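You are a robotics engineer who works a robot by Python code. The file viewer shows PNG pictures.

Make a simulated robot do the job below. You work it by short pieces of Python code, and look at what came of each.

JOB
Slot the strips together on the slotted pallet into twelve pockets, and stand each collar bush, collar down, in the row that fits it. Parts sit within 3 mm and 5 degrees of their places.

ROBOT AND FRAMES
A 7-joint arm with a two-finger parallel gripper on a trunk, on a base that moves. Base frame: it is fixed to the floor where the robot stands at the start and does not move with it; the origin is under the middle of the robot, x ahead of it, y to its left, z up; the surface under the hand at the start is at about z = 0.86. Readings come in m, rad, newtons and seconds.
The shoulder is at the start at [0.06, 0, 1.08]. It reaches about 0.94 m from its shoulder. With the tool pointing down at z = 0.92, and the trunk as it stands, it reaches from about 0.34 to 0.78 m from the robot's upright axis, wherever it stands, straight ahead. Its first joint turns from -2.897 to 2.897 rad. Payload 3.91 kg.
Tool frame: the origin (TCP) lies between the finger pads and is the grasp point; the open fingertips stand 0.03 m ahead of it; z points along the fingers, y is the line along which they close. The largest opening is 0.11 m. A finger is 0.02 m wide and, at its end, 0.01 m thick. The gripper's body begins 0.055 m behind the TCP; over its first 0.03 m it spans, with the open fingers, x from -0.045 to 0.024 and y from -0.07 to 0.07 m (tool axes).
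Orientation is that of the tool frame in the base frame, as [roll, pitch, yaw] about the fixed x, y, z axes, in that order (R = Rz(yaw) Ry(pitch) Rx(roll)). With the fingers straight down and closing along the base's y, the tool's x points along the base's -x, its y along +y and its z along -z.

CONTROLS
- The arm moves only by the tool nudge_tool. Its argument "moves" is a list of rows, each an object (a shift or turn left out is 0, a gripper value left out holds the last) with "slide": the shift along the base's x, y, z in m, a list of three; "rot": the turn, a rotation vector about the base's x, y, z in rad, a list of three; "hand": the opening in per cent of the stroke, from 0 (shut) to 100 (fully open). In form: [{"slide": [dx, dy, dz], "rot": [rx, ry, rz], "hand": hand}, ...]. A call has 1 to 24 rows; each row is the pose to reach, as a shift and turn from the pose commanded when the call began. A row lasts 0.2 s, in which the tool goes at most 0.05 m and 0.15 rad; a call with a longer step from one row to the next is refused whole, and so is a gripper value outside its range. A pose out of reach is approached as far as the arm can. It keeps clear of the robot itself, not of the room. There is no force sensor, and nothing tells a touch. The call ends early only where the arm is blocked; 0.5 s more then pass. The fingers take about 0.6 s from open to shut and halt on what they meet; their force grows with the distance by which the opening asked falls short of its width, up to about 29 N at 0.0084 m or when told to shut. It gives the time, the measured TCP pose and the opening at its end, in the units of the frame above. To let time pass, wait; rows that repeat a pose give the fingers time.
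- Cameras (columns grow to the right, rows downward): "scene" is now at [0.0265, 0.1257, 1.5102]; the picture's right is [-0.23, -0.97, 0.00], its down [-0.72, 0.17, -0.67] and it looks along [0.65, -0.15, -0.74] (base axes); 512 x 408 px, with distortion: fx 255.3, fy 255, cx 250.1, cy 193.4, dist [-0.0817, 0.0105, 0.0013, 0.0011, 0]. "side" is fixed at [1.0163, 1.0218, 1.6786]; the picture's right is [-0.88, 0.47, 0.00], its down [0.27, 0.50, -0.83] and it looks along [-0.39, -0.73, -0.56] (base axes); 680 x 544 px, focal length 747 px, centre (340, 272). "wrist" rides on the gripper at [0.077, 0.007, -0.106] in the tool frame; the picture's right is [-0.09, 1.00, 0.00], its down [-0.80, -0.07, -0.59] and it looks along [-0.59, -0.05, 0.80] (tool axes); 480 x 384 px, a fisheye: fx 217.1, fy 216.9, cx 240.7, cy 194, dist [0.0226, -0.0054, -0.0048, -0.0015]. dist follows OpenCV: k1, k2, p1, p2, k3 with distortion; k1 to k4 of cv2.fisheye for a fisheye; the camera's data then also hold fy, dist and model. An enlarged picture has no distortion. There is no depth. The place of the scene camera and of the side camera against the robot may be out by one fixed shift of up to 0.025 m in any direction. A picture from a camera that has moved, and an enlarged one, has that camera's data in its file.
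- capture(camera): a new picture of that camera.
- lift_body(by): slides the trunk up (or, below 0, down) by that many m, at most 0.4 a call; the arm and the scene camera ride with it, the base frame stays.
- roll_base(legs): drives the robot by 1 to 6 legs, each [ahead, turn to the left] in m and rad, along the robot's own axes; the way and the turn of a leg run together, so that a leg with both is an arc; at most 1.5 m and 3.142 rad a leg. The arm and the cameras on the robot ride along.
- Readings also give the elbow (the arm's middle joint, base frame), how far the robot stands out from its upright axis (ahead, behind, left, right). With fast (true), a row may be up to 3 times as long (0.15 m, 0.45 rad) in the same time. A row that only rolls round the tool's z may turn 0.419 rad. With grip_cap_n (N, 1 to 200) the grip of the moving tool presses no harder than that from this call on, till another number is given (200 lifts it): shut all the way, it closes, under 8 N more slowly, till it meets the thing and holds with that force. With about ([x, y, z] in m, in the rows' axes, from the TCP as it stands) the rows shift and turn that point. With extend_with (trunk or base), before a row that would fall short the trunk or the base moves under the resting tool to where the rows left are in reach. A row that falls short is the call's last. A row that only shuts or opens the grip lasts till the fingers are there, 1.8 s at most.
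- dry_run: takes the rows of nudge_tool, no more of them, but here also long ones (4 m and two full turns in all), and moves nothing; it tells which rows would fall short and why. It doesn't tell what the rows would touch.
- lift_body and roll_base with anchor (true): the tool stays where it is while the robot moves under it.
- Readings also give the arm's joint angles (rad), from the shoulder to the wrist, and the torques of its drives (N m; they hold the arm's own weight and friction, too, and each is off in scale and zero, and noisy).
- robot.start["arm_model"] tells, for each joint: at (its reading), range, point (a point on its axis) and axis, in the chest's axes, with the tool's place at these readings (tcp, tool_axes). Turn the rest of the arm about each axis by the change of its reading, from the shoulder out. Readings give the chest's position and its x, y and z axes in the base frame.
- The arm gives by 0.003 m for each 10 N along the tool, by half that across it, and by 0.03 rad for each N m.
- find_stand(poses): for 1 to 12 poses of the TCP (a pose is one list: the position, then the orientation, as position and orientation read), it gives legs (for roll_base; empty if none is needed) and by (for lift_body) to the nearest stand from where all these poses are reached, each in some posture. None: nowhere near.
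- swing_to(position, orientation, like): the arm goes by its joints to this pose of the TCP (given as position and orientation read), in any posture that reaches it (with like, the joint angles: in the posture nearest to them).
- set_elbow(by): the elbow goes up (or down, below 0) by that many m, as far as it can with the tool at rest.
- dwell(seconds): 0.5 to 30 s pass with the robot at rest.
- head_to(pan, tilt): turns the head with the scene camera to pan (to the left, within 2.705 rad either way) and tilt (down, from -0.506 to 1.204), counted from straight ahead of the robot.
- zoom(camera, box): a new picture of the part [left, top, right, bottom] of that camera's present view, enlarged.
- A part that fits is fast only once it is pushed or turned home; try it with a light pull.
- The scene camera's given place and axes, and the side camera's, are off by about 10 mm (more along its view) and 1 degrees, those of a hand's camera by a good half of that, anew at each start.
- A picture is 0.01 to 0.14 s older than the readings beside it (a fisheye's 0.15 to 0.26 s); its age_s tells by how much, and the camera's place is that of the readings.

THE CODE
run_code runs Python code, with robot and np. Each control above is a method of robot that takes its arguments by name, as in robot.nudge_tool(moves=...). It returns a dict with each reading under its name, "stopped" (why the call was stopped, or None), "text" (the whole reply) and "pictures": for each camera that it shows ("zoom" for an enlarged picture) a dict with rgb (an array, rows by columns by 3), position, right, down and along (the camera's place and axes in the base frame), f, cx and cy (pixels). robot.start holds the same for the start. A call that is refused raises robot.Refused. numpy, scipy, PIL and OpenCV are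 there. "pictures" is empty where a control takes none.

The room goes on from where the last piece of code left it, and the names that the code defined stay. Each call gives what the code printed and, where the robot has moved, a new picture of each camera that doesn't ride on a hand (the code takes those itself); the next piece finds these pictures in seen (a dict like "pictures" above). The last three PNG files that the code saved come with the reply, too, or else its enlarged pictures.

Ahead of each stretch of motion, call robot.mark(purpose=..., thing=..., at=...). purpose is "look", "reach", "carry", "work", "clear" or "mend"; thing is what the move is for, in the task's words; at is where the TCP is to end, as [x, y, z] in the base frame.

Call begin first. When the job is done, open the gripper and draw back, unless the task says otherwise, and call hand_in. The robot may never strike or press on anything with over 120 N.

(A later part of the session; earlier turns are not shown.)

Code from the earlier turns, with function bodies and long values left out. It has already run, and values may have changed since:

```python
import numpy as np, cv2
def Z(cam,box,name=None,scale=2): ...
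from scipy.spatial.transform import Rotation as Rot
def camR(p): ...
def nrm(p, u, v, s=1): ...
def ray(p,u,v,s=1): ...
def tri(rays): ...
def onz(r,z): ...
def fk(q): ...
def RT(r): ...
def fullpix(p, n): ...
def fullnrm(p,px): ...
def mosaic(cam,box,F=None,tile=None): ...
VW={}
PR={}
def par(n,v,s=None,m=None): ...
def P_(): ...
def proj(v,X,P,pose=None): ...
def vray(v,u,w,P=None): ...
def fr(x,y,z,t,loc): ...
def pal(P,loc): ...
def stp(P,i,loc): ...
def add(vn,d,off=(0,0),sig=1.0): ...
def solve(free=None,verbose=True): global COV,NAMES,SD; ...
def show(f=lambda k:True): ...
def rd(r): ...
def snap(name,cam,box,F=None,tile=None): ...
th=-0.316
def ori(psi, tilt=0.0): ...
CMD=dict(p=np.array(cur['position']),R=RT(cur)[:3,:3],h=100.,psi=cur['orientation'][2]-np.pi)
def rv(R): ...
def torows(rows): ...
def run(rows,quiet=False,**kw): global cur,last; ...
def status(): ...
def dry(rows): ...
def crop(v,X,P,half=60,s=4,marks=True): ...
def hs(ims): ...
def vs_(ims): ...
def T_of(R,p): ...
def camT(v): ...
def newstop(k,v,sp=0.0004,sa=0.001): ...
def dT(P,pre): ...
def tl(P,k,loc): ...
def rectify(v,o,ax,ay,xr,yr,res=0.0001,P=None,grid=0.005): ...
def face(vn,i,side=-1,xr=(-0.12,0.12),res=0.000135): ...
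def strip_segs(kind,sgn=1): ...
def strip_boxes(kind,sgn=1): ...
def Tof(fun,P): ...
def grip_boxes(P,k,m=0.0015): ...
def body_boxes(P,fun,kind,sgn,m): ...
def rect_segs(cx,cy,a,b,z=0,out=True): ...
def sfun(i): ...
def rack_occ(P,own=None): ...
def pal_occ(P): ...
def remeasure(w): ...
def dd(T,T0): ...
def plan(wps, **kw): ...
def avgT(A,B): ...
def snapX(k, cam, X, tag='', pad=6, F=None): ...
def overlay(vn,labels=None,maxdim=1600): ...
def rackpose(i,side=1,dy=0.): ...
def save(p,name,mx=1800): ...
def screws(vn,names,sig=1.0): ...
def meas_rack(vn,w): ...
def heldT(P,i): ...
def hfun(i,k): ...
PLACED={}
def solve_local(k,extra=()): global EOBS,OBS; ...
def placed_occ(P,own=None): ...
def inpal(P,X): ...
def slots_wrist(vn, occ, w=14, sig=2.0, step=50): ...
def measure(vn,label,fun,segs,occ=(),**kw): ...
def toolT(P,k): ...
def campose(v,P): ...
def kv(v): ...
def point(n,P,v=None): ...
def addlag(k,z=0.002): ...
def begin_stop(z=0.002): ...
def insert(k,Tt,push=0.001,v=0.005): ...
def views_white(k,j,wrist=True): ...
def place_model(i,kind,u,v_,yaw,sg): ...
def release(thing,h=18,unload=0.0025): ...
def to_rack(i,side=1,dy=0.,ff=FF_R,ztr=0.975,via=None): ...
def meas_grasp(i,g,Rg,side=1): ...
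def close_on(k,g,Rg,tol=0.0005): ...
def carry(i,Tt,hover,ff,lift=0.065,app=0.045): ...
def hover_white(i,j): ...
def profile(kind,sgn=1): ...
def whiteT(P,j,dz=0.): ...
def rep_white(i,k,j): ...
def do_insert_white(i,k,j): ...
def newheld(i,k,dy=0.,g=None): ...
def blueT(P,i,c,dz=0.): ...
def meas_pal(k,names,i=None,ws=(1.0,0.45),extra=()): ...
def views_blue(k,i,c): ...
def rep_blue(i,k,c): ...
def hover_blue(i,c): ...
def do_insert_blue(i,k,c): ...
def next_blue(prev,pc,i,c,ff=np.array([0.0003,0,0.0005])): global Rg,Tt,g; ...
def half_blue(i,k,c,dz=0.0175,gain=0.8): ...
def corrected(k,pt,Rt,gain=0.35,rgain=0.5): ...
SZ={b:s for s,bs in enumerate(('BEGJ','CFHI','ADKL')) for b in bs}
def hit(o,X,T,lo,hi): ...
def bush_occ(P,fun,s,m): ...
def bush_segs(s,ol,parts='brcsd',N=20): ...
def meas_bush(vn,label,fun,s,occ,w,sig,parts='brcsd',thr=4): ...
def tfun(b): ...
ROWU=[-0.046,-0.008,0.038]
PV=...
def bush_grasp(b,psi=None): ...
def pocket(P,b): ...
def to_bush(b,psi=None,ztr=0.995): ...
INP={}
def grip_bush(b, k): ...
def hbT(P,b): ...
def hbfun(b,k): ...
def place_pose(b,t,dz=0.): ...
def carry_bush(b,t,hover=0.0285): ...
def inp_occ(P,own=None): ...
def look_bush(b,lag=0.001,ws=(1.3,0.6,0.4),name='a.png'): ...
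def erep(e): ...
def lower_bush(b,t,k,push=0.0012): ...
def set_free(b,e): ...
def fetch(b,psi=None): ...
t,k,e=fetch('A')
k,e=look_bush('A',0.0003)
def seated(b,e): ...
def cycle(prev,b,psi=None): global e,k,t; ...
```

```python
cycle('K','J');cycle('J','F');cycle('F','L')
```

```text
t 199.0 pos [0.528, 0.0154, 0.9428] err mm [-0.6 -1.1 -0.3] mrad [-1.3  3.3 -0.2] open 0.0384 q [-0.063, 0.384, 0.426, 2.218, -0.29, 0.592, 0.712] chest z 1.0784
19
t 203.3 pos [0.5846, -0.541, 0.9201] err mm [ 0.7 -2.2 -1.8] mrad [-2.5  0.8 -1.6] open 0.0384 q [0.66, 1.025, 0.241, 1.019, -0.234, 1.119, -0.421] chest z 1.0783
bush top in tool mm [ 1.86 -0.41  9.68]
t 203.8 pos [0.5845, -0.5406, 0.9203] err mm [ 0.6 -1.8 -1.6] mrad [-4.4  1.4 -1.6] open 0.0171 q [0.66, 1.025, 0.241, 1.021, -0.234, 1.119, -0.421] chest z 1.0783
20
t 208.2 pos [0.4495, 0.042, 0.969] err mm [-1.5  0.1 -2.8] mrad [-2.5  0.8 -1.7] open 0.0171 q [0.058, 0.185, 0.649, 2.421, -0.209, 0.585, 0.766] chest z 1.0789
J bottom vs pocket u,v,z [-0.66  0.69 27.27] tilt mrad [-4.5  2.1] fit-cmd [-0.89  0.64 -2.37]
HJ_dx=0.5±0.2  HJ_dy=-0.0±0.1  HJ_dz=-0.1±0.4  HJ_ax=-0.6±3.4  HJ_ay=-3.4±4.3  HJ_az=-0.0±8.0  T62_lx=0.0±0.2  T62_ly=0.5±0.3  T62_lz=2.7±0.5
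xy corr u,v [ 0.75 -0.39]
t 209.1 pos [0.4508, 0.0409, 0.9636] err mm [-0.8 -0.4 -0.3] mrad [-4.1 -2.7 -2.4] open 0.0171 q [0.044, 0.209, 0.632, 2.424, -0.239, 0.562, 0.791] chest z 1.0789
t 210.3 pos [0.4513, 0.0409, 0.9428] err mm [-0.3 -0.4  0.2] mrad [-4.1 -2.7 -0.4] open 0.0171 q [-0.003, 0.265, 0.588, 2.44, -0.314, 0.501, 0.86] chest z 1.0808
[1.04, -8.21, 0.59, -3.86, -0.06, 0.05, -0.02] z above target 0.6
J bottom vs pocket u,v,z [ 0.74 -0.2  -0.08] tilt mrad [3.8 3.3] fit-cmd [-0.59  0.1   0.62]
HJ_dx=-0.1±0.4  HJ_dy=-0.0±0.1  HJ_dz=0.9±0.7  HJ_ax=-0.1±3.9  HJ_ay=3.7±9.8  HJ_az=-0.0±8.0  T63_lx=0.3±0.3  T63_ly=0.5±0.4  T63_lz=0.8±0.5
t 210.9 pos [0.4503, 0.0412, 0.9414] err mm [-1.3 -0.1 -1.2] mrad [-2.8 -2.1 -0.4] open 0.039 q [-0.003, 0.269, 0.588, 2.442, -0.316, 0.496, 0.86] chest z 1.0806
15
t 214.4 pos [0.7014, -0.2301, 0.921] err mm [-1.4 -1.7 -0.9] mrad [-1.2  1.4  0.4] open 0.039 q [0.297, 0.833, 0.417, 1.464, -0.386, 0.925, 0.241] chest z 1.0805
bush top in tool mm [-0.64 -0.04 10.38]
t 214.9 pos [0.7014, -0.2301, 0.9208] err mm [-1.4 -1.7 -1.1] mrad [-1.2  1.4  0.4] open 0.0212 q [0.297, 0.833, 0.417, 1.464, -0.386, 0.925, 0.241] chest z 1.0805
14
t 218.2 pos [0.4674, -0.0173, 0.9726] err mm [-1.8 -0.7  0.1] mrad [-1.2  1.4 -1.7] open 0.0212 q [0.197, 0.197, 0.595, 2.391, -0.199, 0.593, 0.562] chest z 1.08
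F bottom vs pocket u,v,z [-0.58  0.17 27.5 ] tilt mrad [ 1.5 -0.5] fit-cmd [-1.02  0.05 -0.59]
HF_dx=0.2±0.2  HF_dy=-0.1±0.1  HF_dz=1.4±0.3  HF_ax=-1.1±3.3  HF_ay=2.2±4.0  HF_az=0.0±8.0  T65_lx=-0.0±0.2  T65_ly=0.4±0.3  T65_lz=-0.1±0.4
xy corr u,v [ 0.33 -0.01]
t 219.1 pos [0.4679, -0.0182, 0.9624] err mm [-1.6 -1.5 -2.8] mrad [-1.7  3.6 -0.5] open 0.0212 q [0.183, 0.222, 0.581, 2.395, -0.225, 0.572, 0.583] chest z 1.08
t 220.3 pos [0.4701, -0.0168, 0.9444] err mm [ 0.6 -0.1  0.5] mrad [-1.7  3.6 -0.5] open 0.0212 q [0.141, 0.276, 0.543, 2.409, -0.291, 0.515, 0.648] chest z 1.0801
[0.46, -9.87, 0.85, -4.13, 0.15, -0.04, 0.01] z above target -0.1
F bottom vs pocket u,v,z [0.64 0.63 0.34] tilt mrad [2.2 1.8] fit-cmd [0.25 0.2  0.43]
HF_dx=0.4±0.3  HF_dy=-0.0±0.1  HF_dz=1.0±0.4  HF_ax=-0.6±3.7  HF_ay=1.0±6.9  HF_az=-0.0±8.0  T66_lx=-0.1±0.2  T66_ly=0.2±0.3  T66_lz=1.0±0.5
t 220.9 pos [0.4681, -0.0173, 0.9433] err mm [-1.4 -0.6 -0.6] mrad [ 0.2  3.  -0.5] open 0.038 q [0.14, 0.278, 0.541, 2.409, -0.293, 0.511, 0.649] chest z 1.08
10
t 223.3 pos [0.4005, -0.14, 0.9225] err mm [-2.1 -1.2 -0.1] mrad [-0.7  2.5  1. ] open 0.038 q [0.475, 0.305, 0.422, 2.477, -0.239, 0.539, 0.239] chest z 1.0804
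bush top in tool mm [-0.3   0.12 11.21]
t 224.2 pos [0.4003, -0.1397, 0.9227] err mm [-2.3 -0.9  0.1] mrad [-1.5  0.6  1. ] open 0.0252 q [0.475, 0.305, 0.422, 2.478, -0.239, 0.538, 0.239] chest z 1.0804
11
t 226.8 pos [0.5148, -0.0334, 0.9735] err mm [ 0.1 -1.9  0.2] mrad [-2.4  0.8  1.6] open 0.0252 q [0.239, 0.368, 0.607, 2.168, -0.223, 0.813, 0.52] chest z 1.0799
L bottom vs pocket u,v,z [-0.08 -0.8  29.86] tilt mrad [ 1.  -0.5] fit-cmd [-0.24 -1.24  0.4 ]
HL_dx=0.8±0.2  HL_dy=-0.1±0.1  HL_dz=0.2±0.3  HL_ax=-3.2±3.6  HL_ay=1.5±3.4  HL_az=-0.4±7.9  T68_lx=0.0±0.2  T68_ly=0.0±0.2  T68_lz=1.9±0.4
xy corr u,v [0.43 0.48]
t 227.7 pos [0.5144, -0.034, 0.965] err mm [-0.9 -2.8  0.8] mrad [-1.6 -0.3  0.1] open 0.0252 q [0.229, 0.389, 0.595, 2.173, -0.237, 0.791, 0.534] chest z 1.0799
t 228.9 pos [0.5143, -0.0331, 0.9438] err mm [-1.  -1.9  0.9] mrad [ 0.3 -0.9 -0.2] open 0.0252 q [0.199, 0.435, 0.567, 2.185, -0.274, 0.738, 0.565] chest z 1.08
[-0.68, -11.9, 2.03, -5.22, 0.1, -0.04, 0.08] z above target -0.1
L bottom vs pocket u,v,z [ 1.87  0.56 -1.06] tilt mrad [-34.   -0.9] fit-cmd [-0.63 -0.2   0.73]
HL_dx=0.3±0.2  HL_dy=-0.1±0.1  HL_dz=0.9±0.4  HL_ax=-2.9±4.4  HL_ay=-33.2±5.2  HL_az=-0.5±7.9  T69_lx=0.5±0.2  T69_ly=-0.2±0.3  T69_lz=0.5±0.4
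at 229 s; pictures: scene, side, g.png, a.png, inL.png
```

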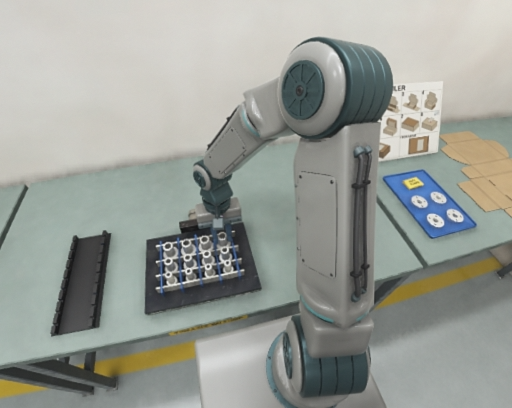

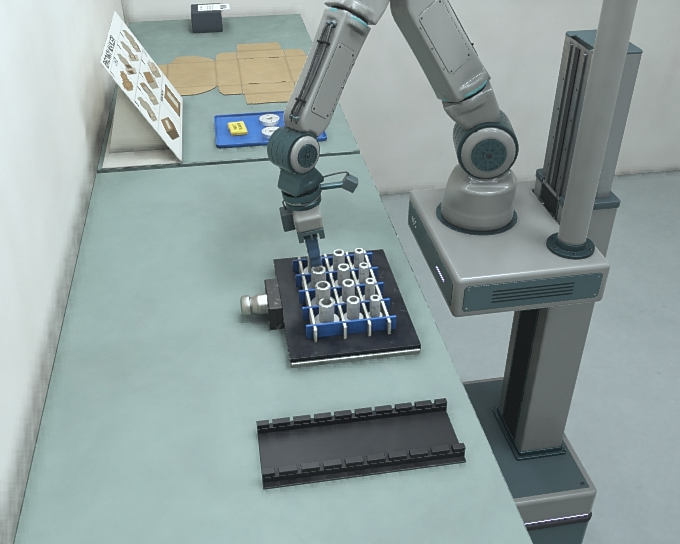

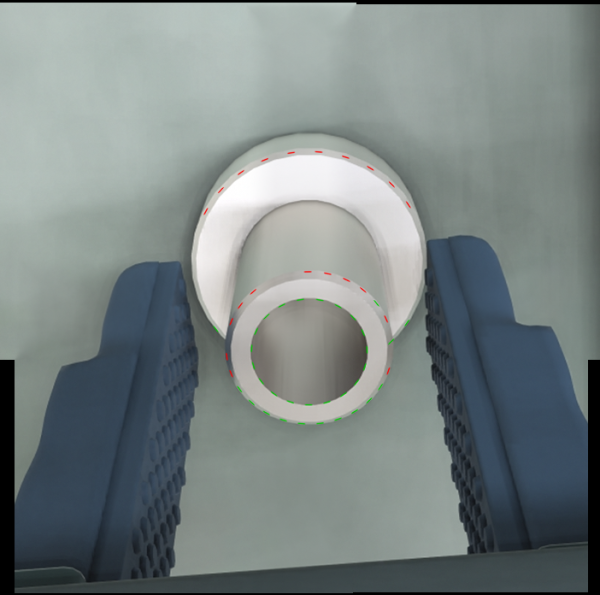

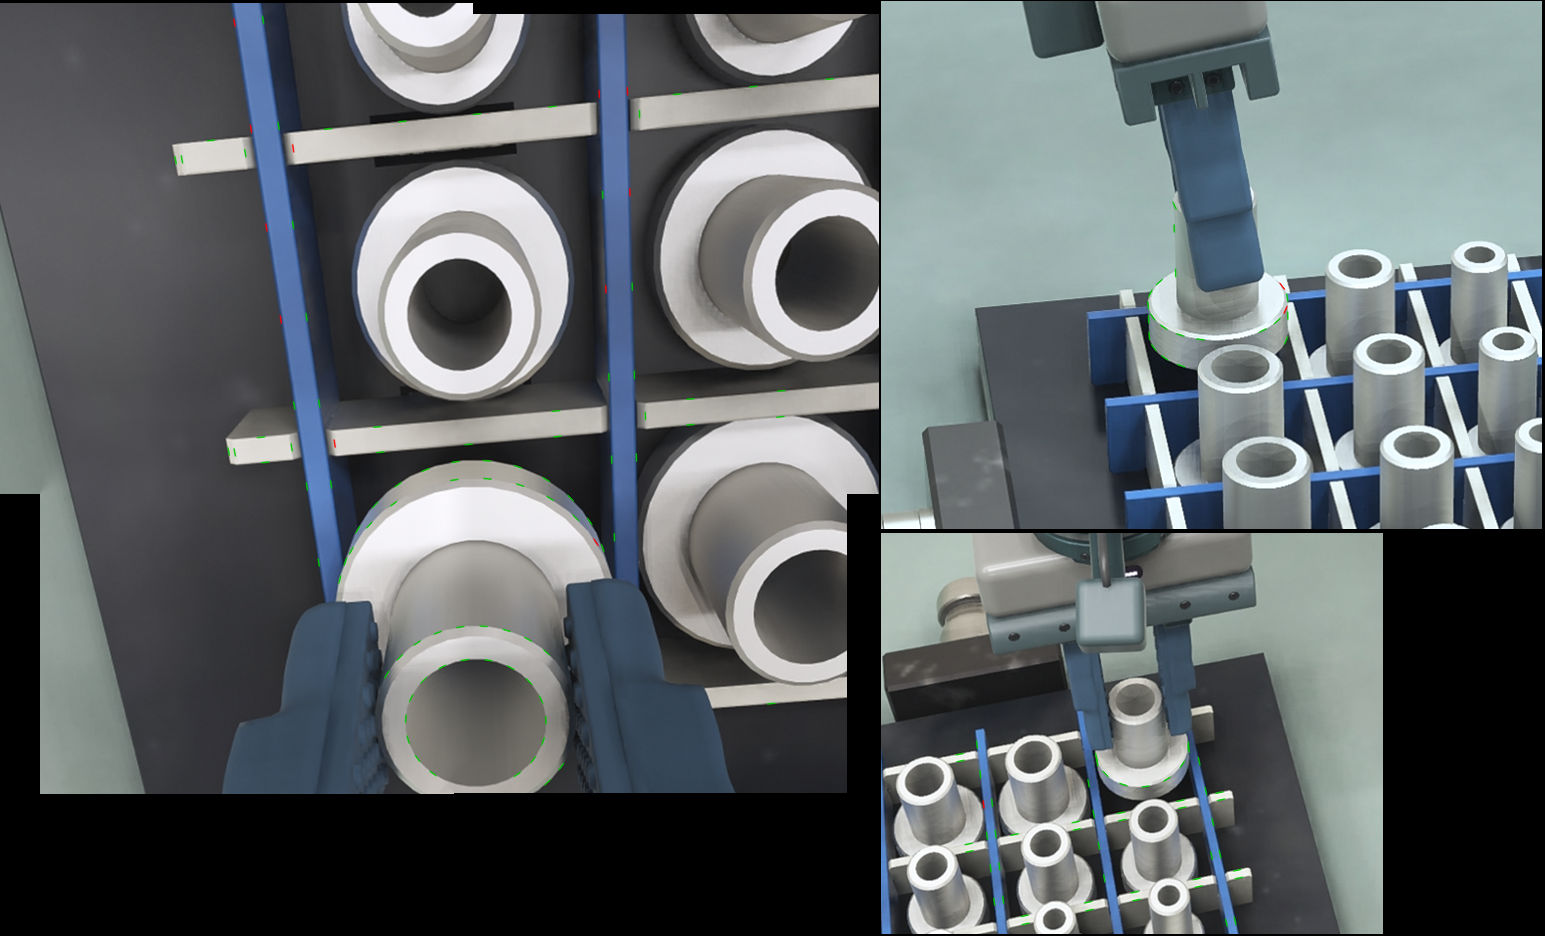

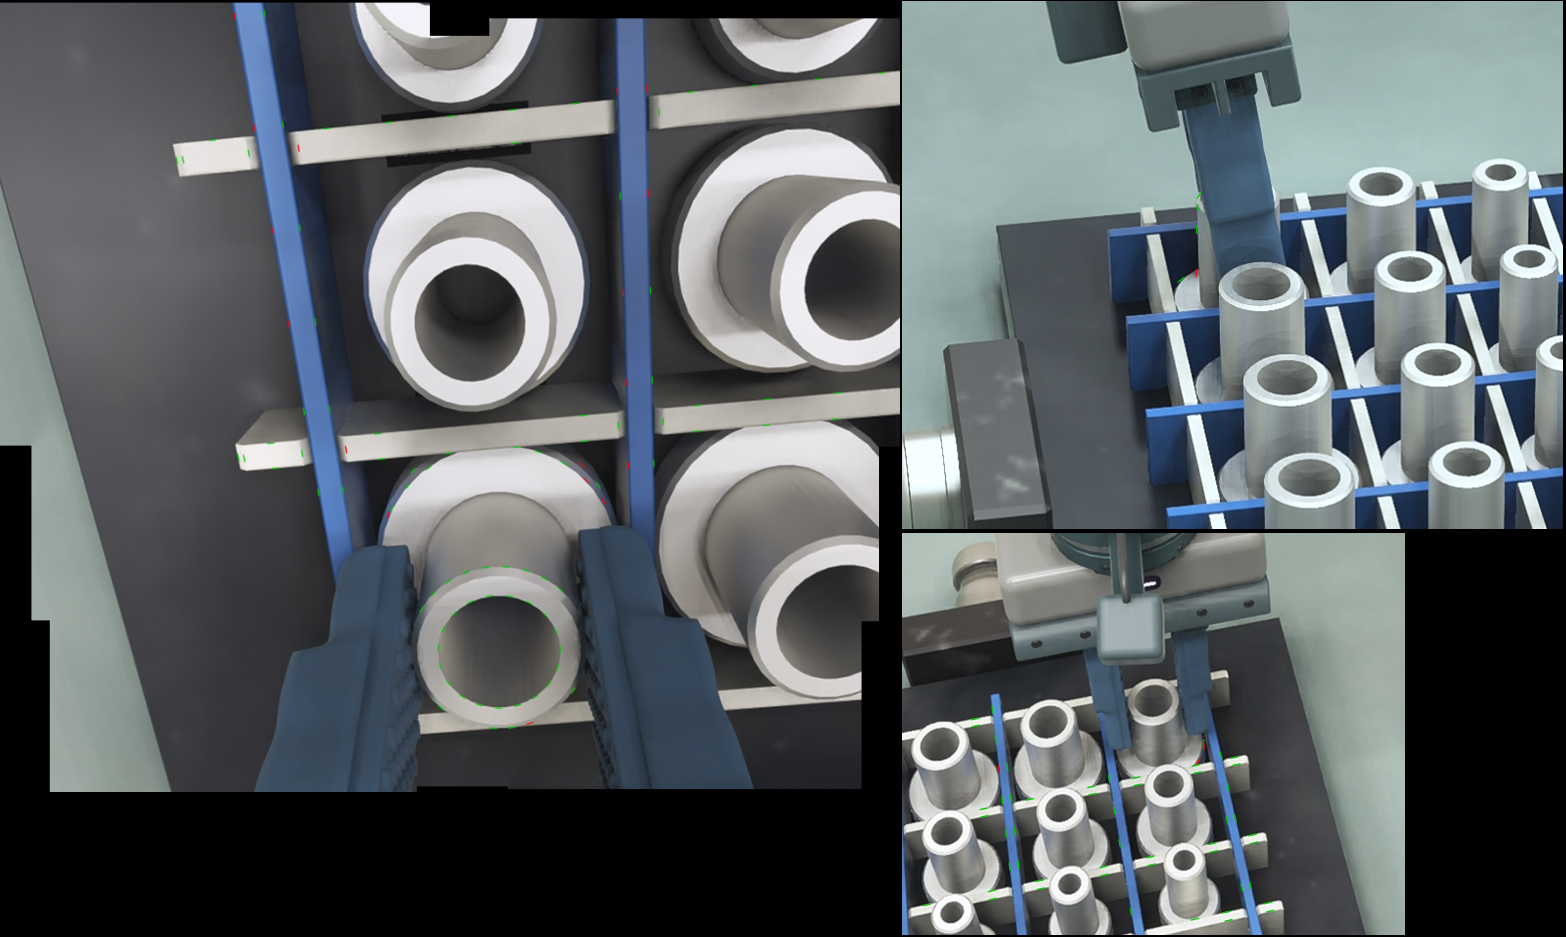

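```python
set_free('L',np.zeros(3))
p0=CMD['p'];pe=np.array([0.50,-0.19,1.07]);robot.mark(purpose='clear',thing='collar bush',at=pe.tolist())
run(plan([dict(p=p0+[0,0,0.024],v=0.025,b=0),dict(p=np.r_[p0[:2],1.01],b=0.03),dict(p=pe,R=ori(th))]))
k=begin_stop(0.);P=P_()
bx=pal(P,[[x,y,z] for x in(-0.115,0.115) for y in(-0.155,0.155) for z in(-0.02,0.055)])
n2=snapX(k,'side',bx);n3=snapX(k,'scene',bx)
for q in PLACED:
    for a in 'uvz': PR[f'Q{q}_{a}'][2]=0.002
for b in INP:
    for a in ('rx','ry'): par(f'I{b}_{a}',0.,0.05)
    INP[b]=lambda P,loc,b=b:pal(P,np.atleast_2d(loc)@Rot.from_rotvec([P[f'I{b}_rx'],P[f'I{b}_ry'],0]).as_matrix().T+[P[f'I{b}_u'],P[f'I{b}_v'],P[f'I{b}_z']])
for w in (4.5,2.5):
    P=P_()
    for vn in(n2,n3):
        for b,f in INP.items(): meas_bush(vn,'i'+b,f,SZ[b],inp_occ(P,b)+placed_occ(P),w,1.,parts='brsc')
        for j,(f,kd,s_) in PLACED.items(): measure(vn,f'p{j}',f,strip_segs(kd,s_),inp_occ(P)+placed_occ(P,j),w=3,step=30,thr=4,sig=1.,keep=lambda L:L[:,2]>-0.0245)
    add(n3,{}) ;solve_local(k,('I','Q'))
P=P_()
for b in 'BEJGHCIFADKL': print(b,SZ[b],'du,dv,top mm',np.round([(P[f'I{b}_u']-ROWU[SZ[b]])*1e3,(P[f'I{b}_v']-PV[b])*1e3,P[f'I{b}_z']*1e3],1),'tilt deg',round(np.degrees(np.hypot(P[f'I{b}_rx'],P[f'I{b}_ry'])),1))
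show(lambda n:n[0]=='Q' and '_r' not in n)
q=proj(VW[n2],np.array([point(n,P) for n in('FL','FR','NL','NR')]),P);im=overlay(n2)
for a in q: cv2.drawMarker(im,tuple(np.round(a).astype(int).tolist()),(255,0,0),cv2.MARKER_CROSS,9,1)
save(im,'a.png');save(cv2.resize(VW[n3]['rgb'],None,fx=1.5,fy=1.5,interpolation=cv2.INTER_CUBIC),'b.png')
```

```text
t 229.6 pos [0.5151, -0.032, 0.9422] err mm [-0.2 -0.8 -0.7] mrad [ 0.9  1.  -0.2] open 0.0383 q [0.197, 0.438, 0.565, 2.185, -0.276, 0.735, 0.567] chest z 1.0799
t 231.7 pos [0.4989, -0.1927, 1.0687] err mm [-1.1 -2.7 -1.3] mrad [-5.   2.7  1.4] open 0.0383 q [0.571, 0.143, 0.494, 2.08, -0.087, 0.935, -0.023] chest z 1.0799
B 0 du,dv,top mm [ 0.4  0.6 51.7] tilt deg 0.2
E 0 du,dv,top mm [-1.   0.1 51.7] tilt deg 0.8
J 0 du,dv,top mm [ 0.4  0.  51.7] tilt deg 0.6
G 0 du,dv,top mm [-0.1  0.3 51.7] tilt deg 0.3
H 1 du,dv,top mm [ 0.3 -0.  51.8] tilt deg 1.2
C 1 du,dv,top mm [-0.2 -0.4 51.7] tilt deg 0.8
I 1 du,dv,top mm [-0.4 -0.6 51.7] tilt deg 0.5
F 1 du,dv,top mm [ 0.5  0.7 51.6] tilt deg 0.6
A 2 du,dv,top mm [ 0.2 -0.3 51.7] tilt deg 0.1
D 2 du,dv,top mm [-0.9 -0.3 51.7] tilt deg 0.3
K 2 du,dv,top mm [-0.3 -0.3 51.7] tilt deg 0.5
L 2 du,dv,top mm [ 0.   0.2 51.7] tilt deg 0.4
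Q9_u=62.9±0.1  Q9_v=-0.2±0.4  Q9_z=25.8±0.3  Q6_u=12.8±0.1  Q6_v=-0.3±0.4  Q6_z=25.7±0.3  Q5_u=-29.2±0.1  Q5_v=-0.1±0.4  Q5_z=25.8±0.3  Q2_u=-63.3±0.1  Q2_v=-0.1±0.3  Q2_z=25.9±0.3  Q8_u=-0.0±0.2  Q8_v=-100.2±0.4  Q8_z=25.7±0.3  Q7_u=-0.1±0.2  Q7_v=-50.3±0.4  Q7_z=25.7±0.3  Q4_u=-0.1±0.2  Q4_v=-0.2±0.3  Q4_z=25.7±0.3  Q3_u=-0.3±0.2  Q3_v=50.0±0.3  Q3_z=25.8±0.3  Q1_u=-0.5±0.2  Q1_v=99.9±0.3  Q1_z=25.8±0.3
at 232 s; pictures: scene, side, a.png, b.png
```

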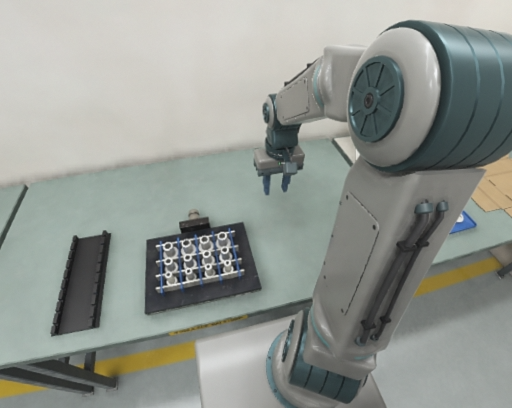

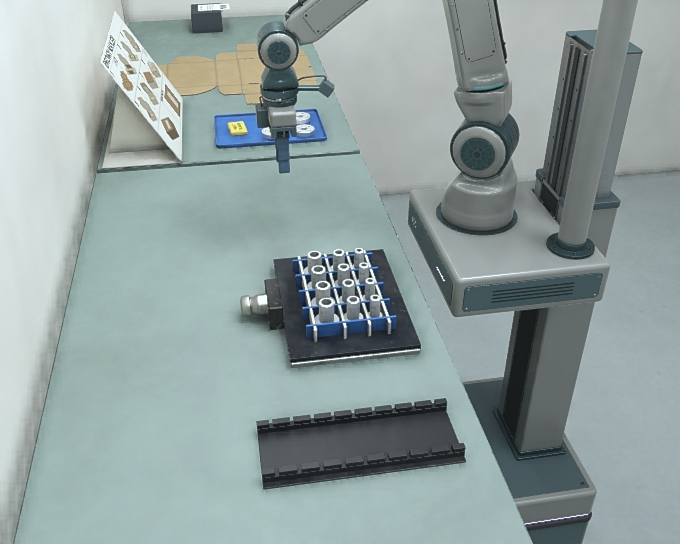

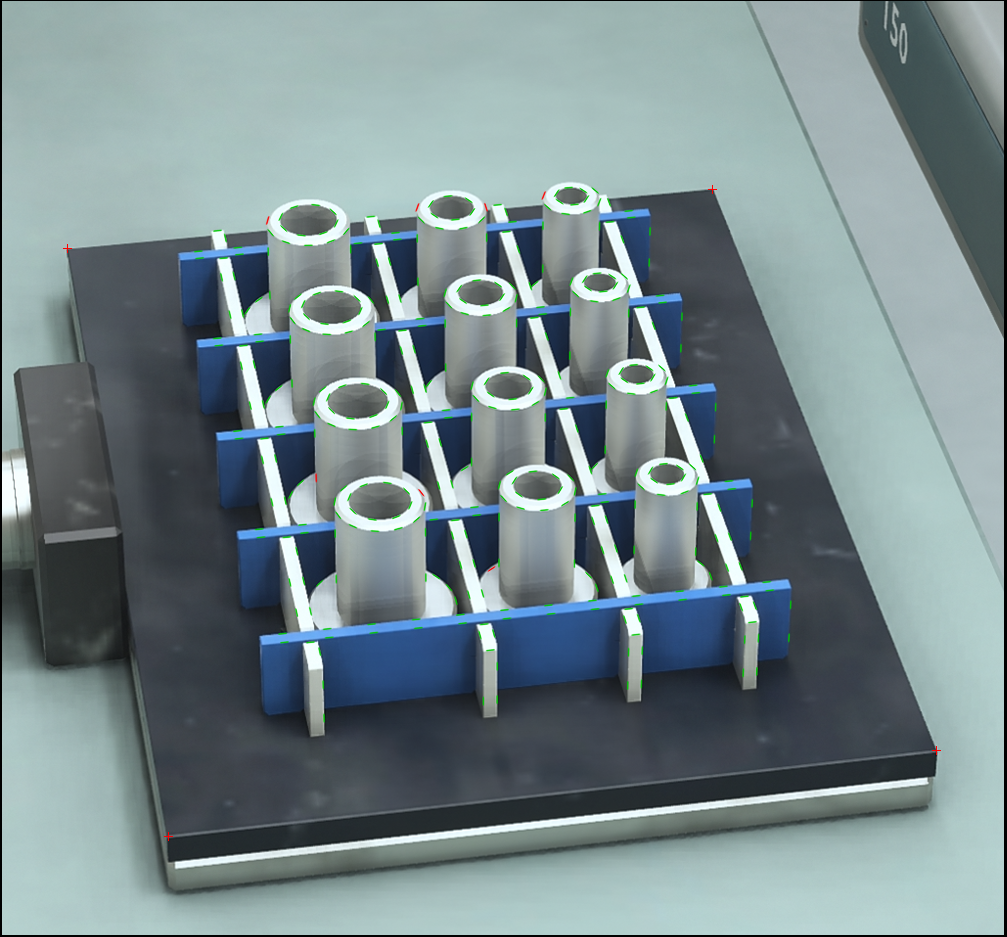

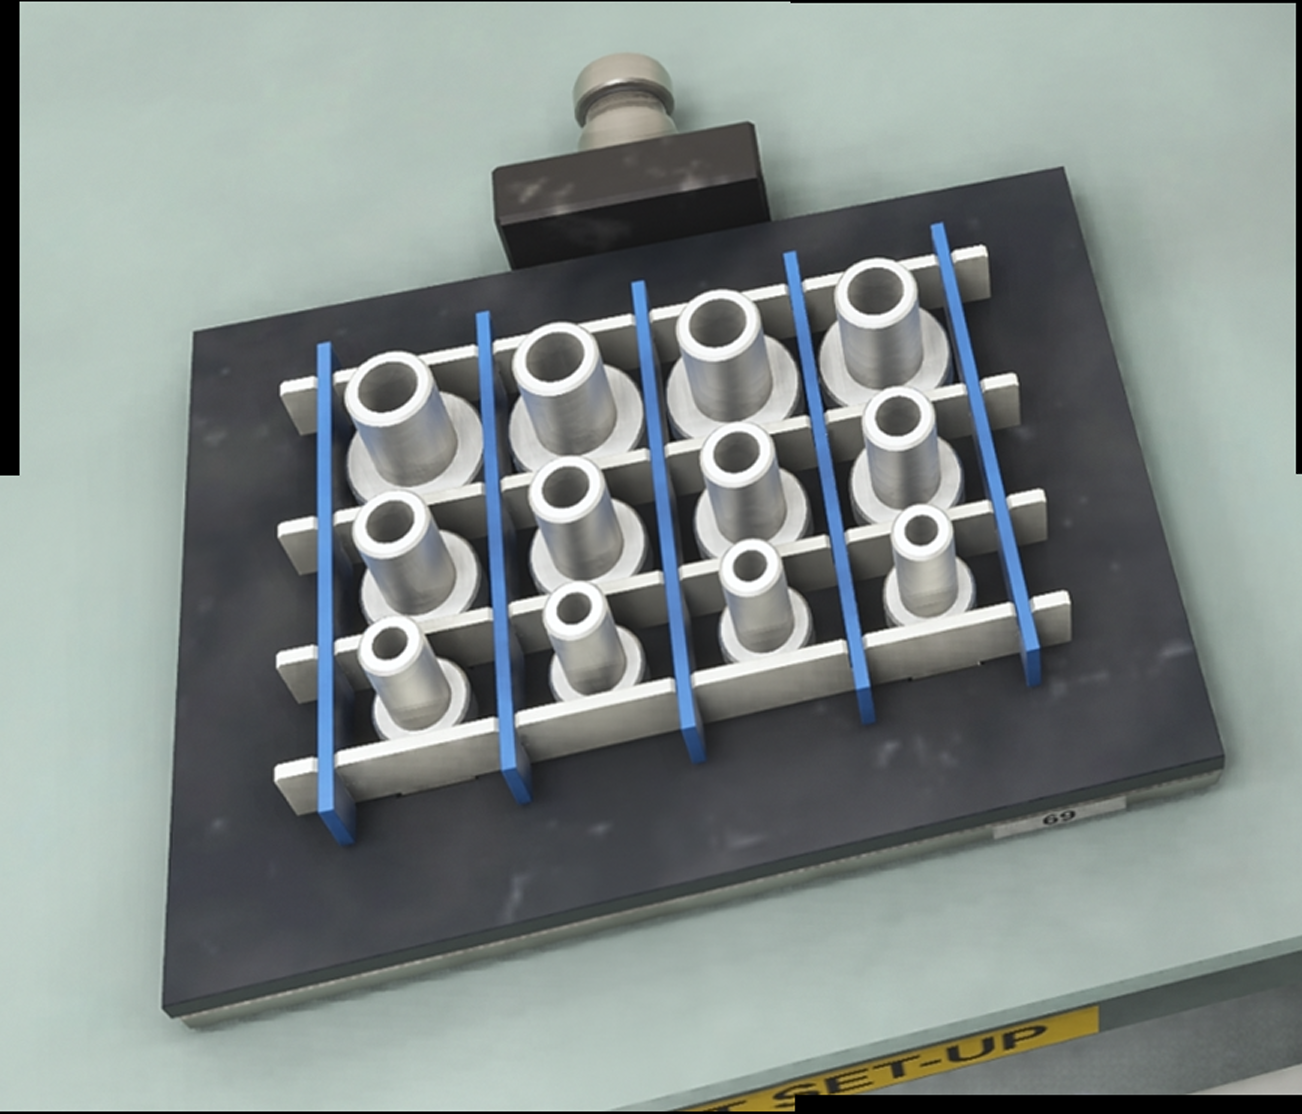

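Request:
hand_in()

```text
Handed in.
```

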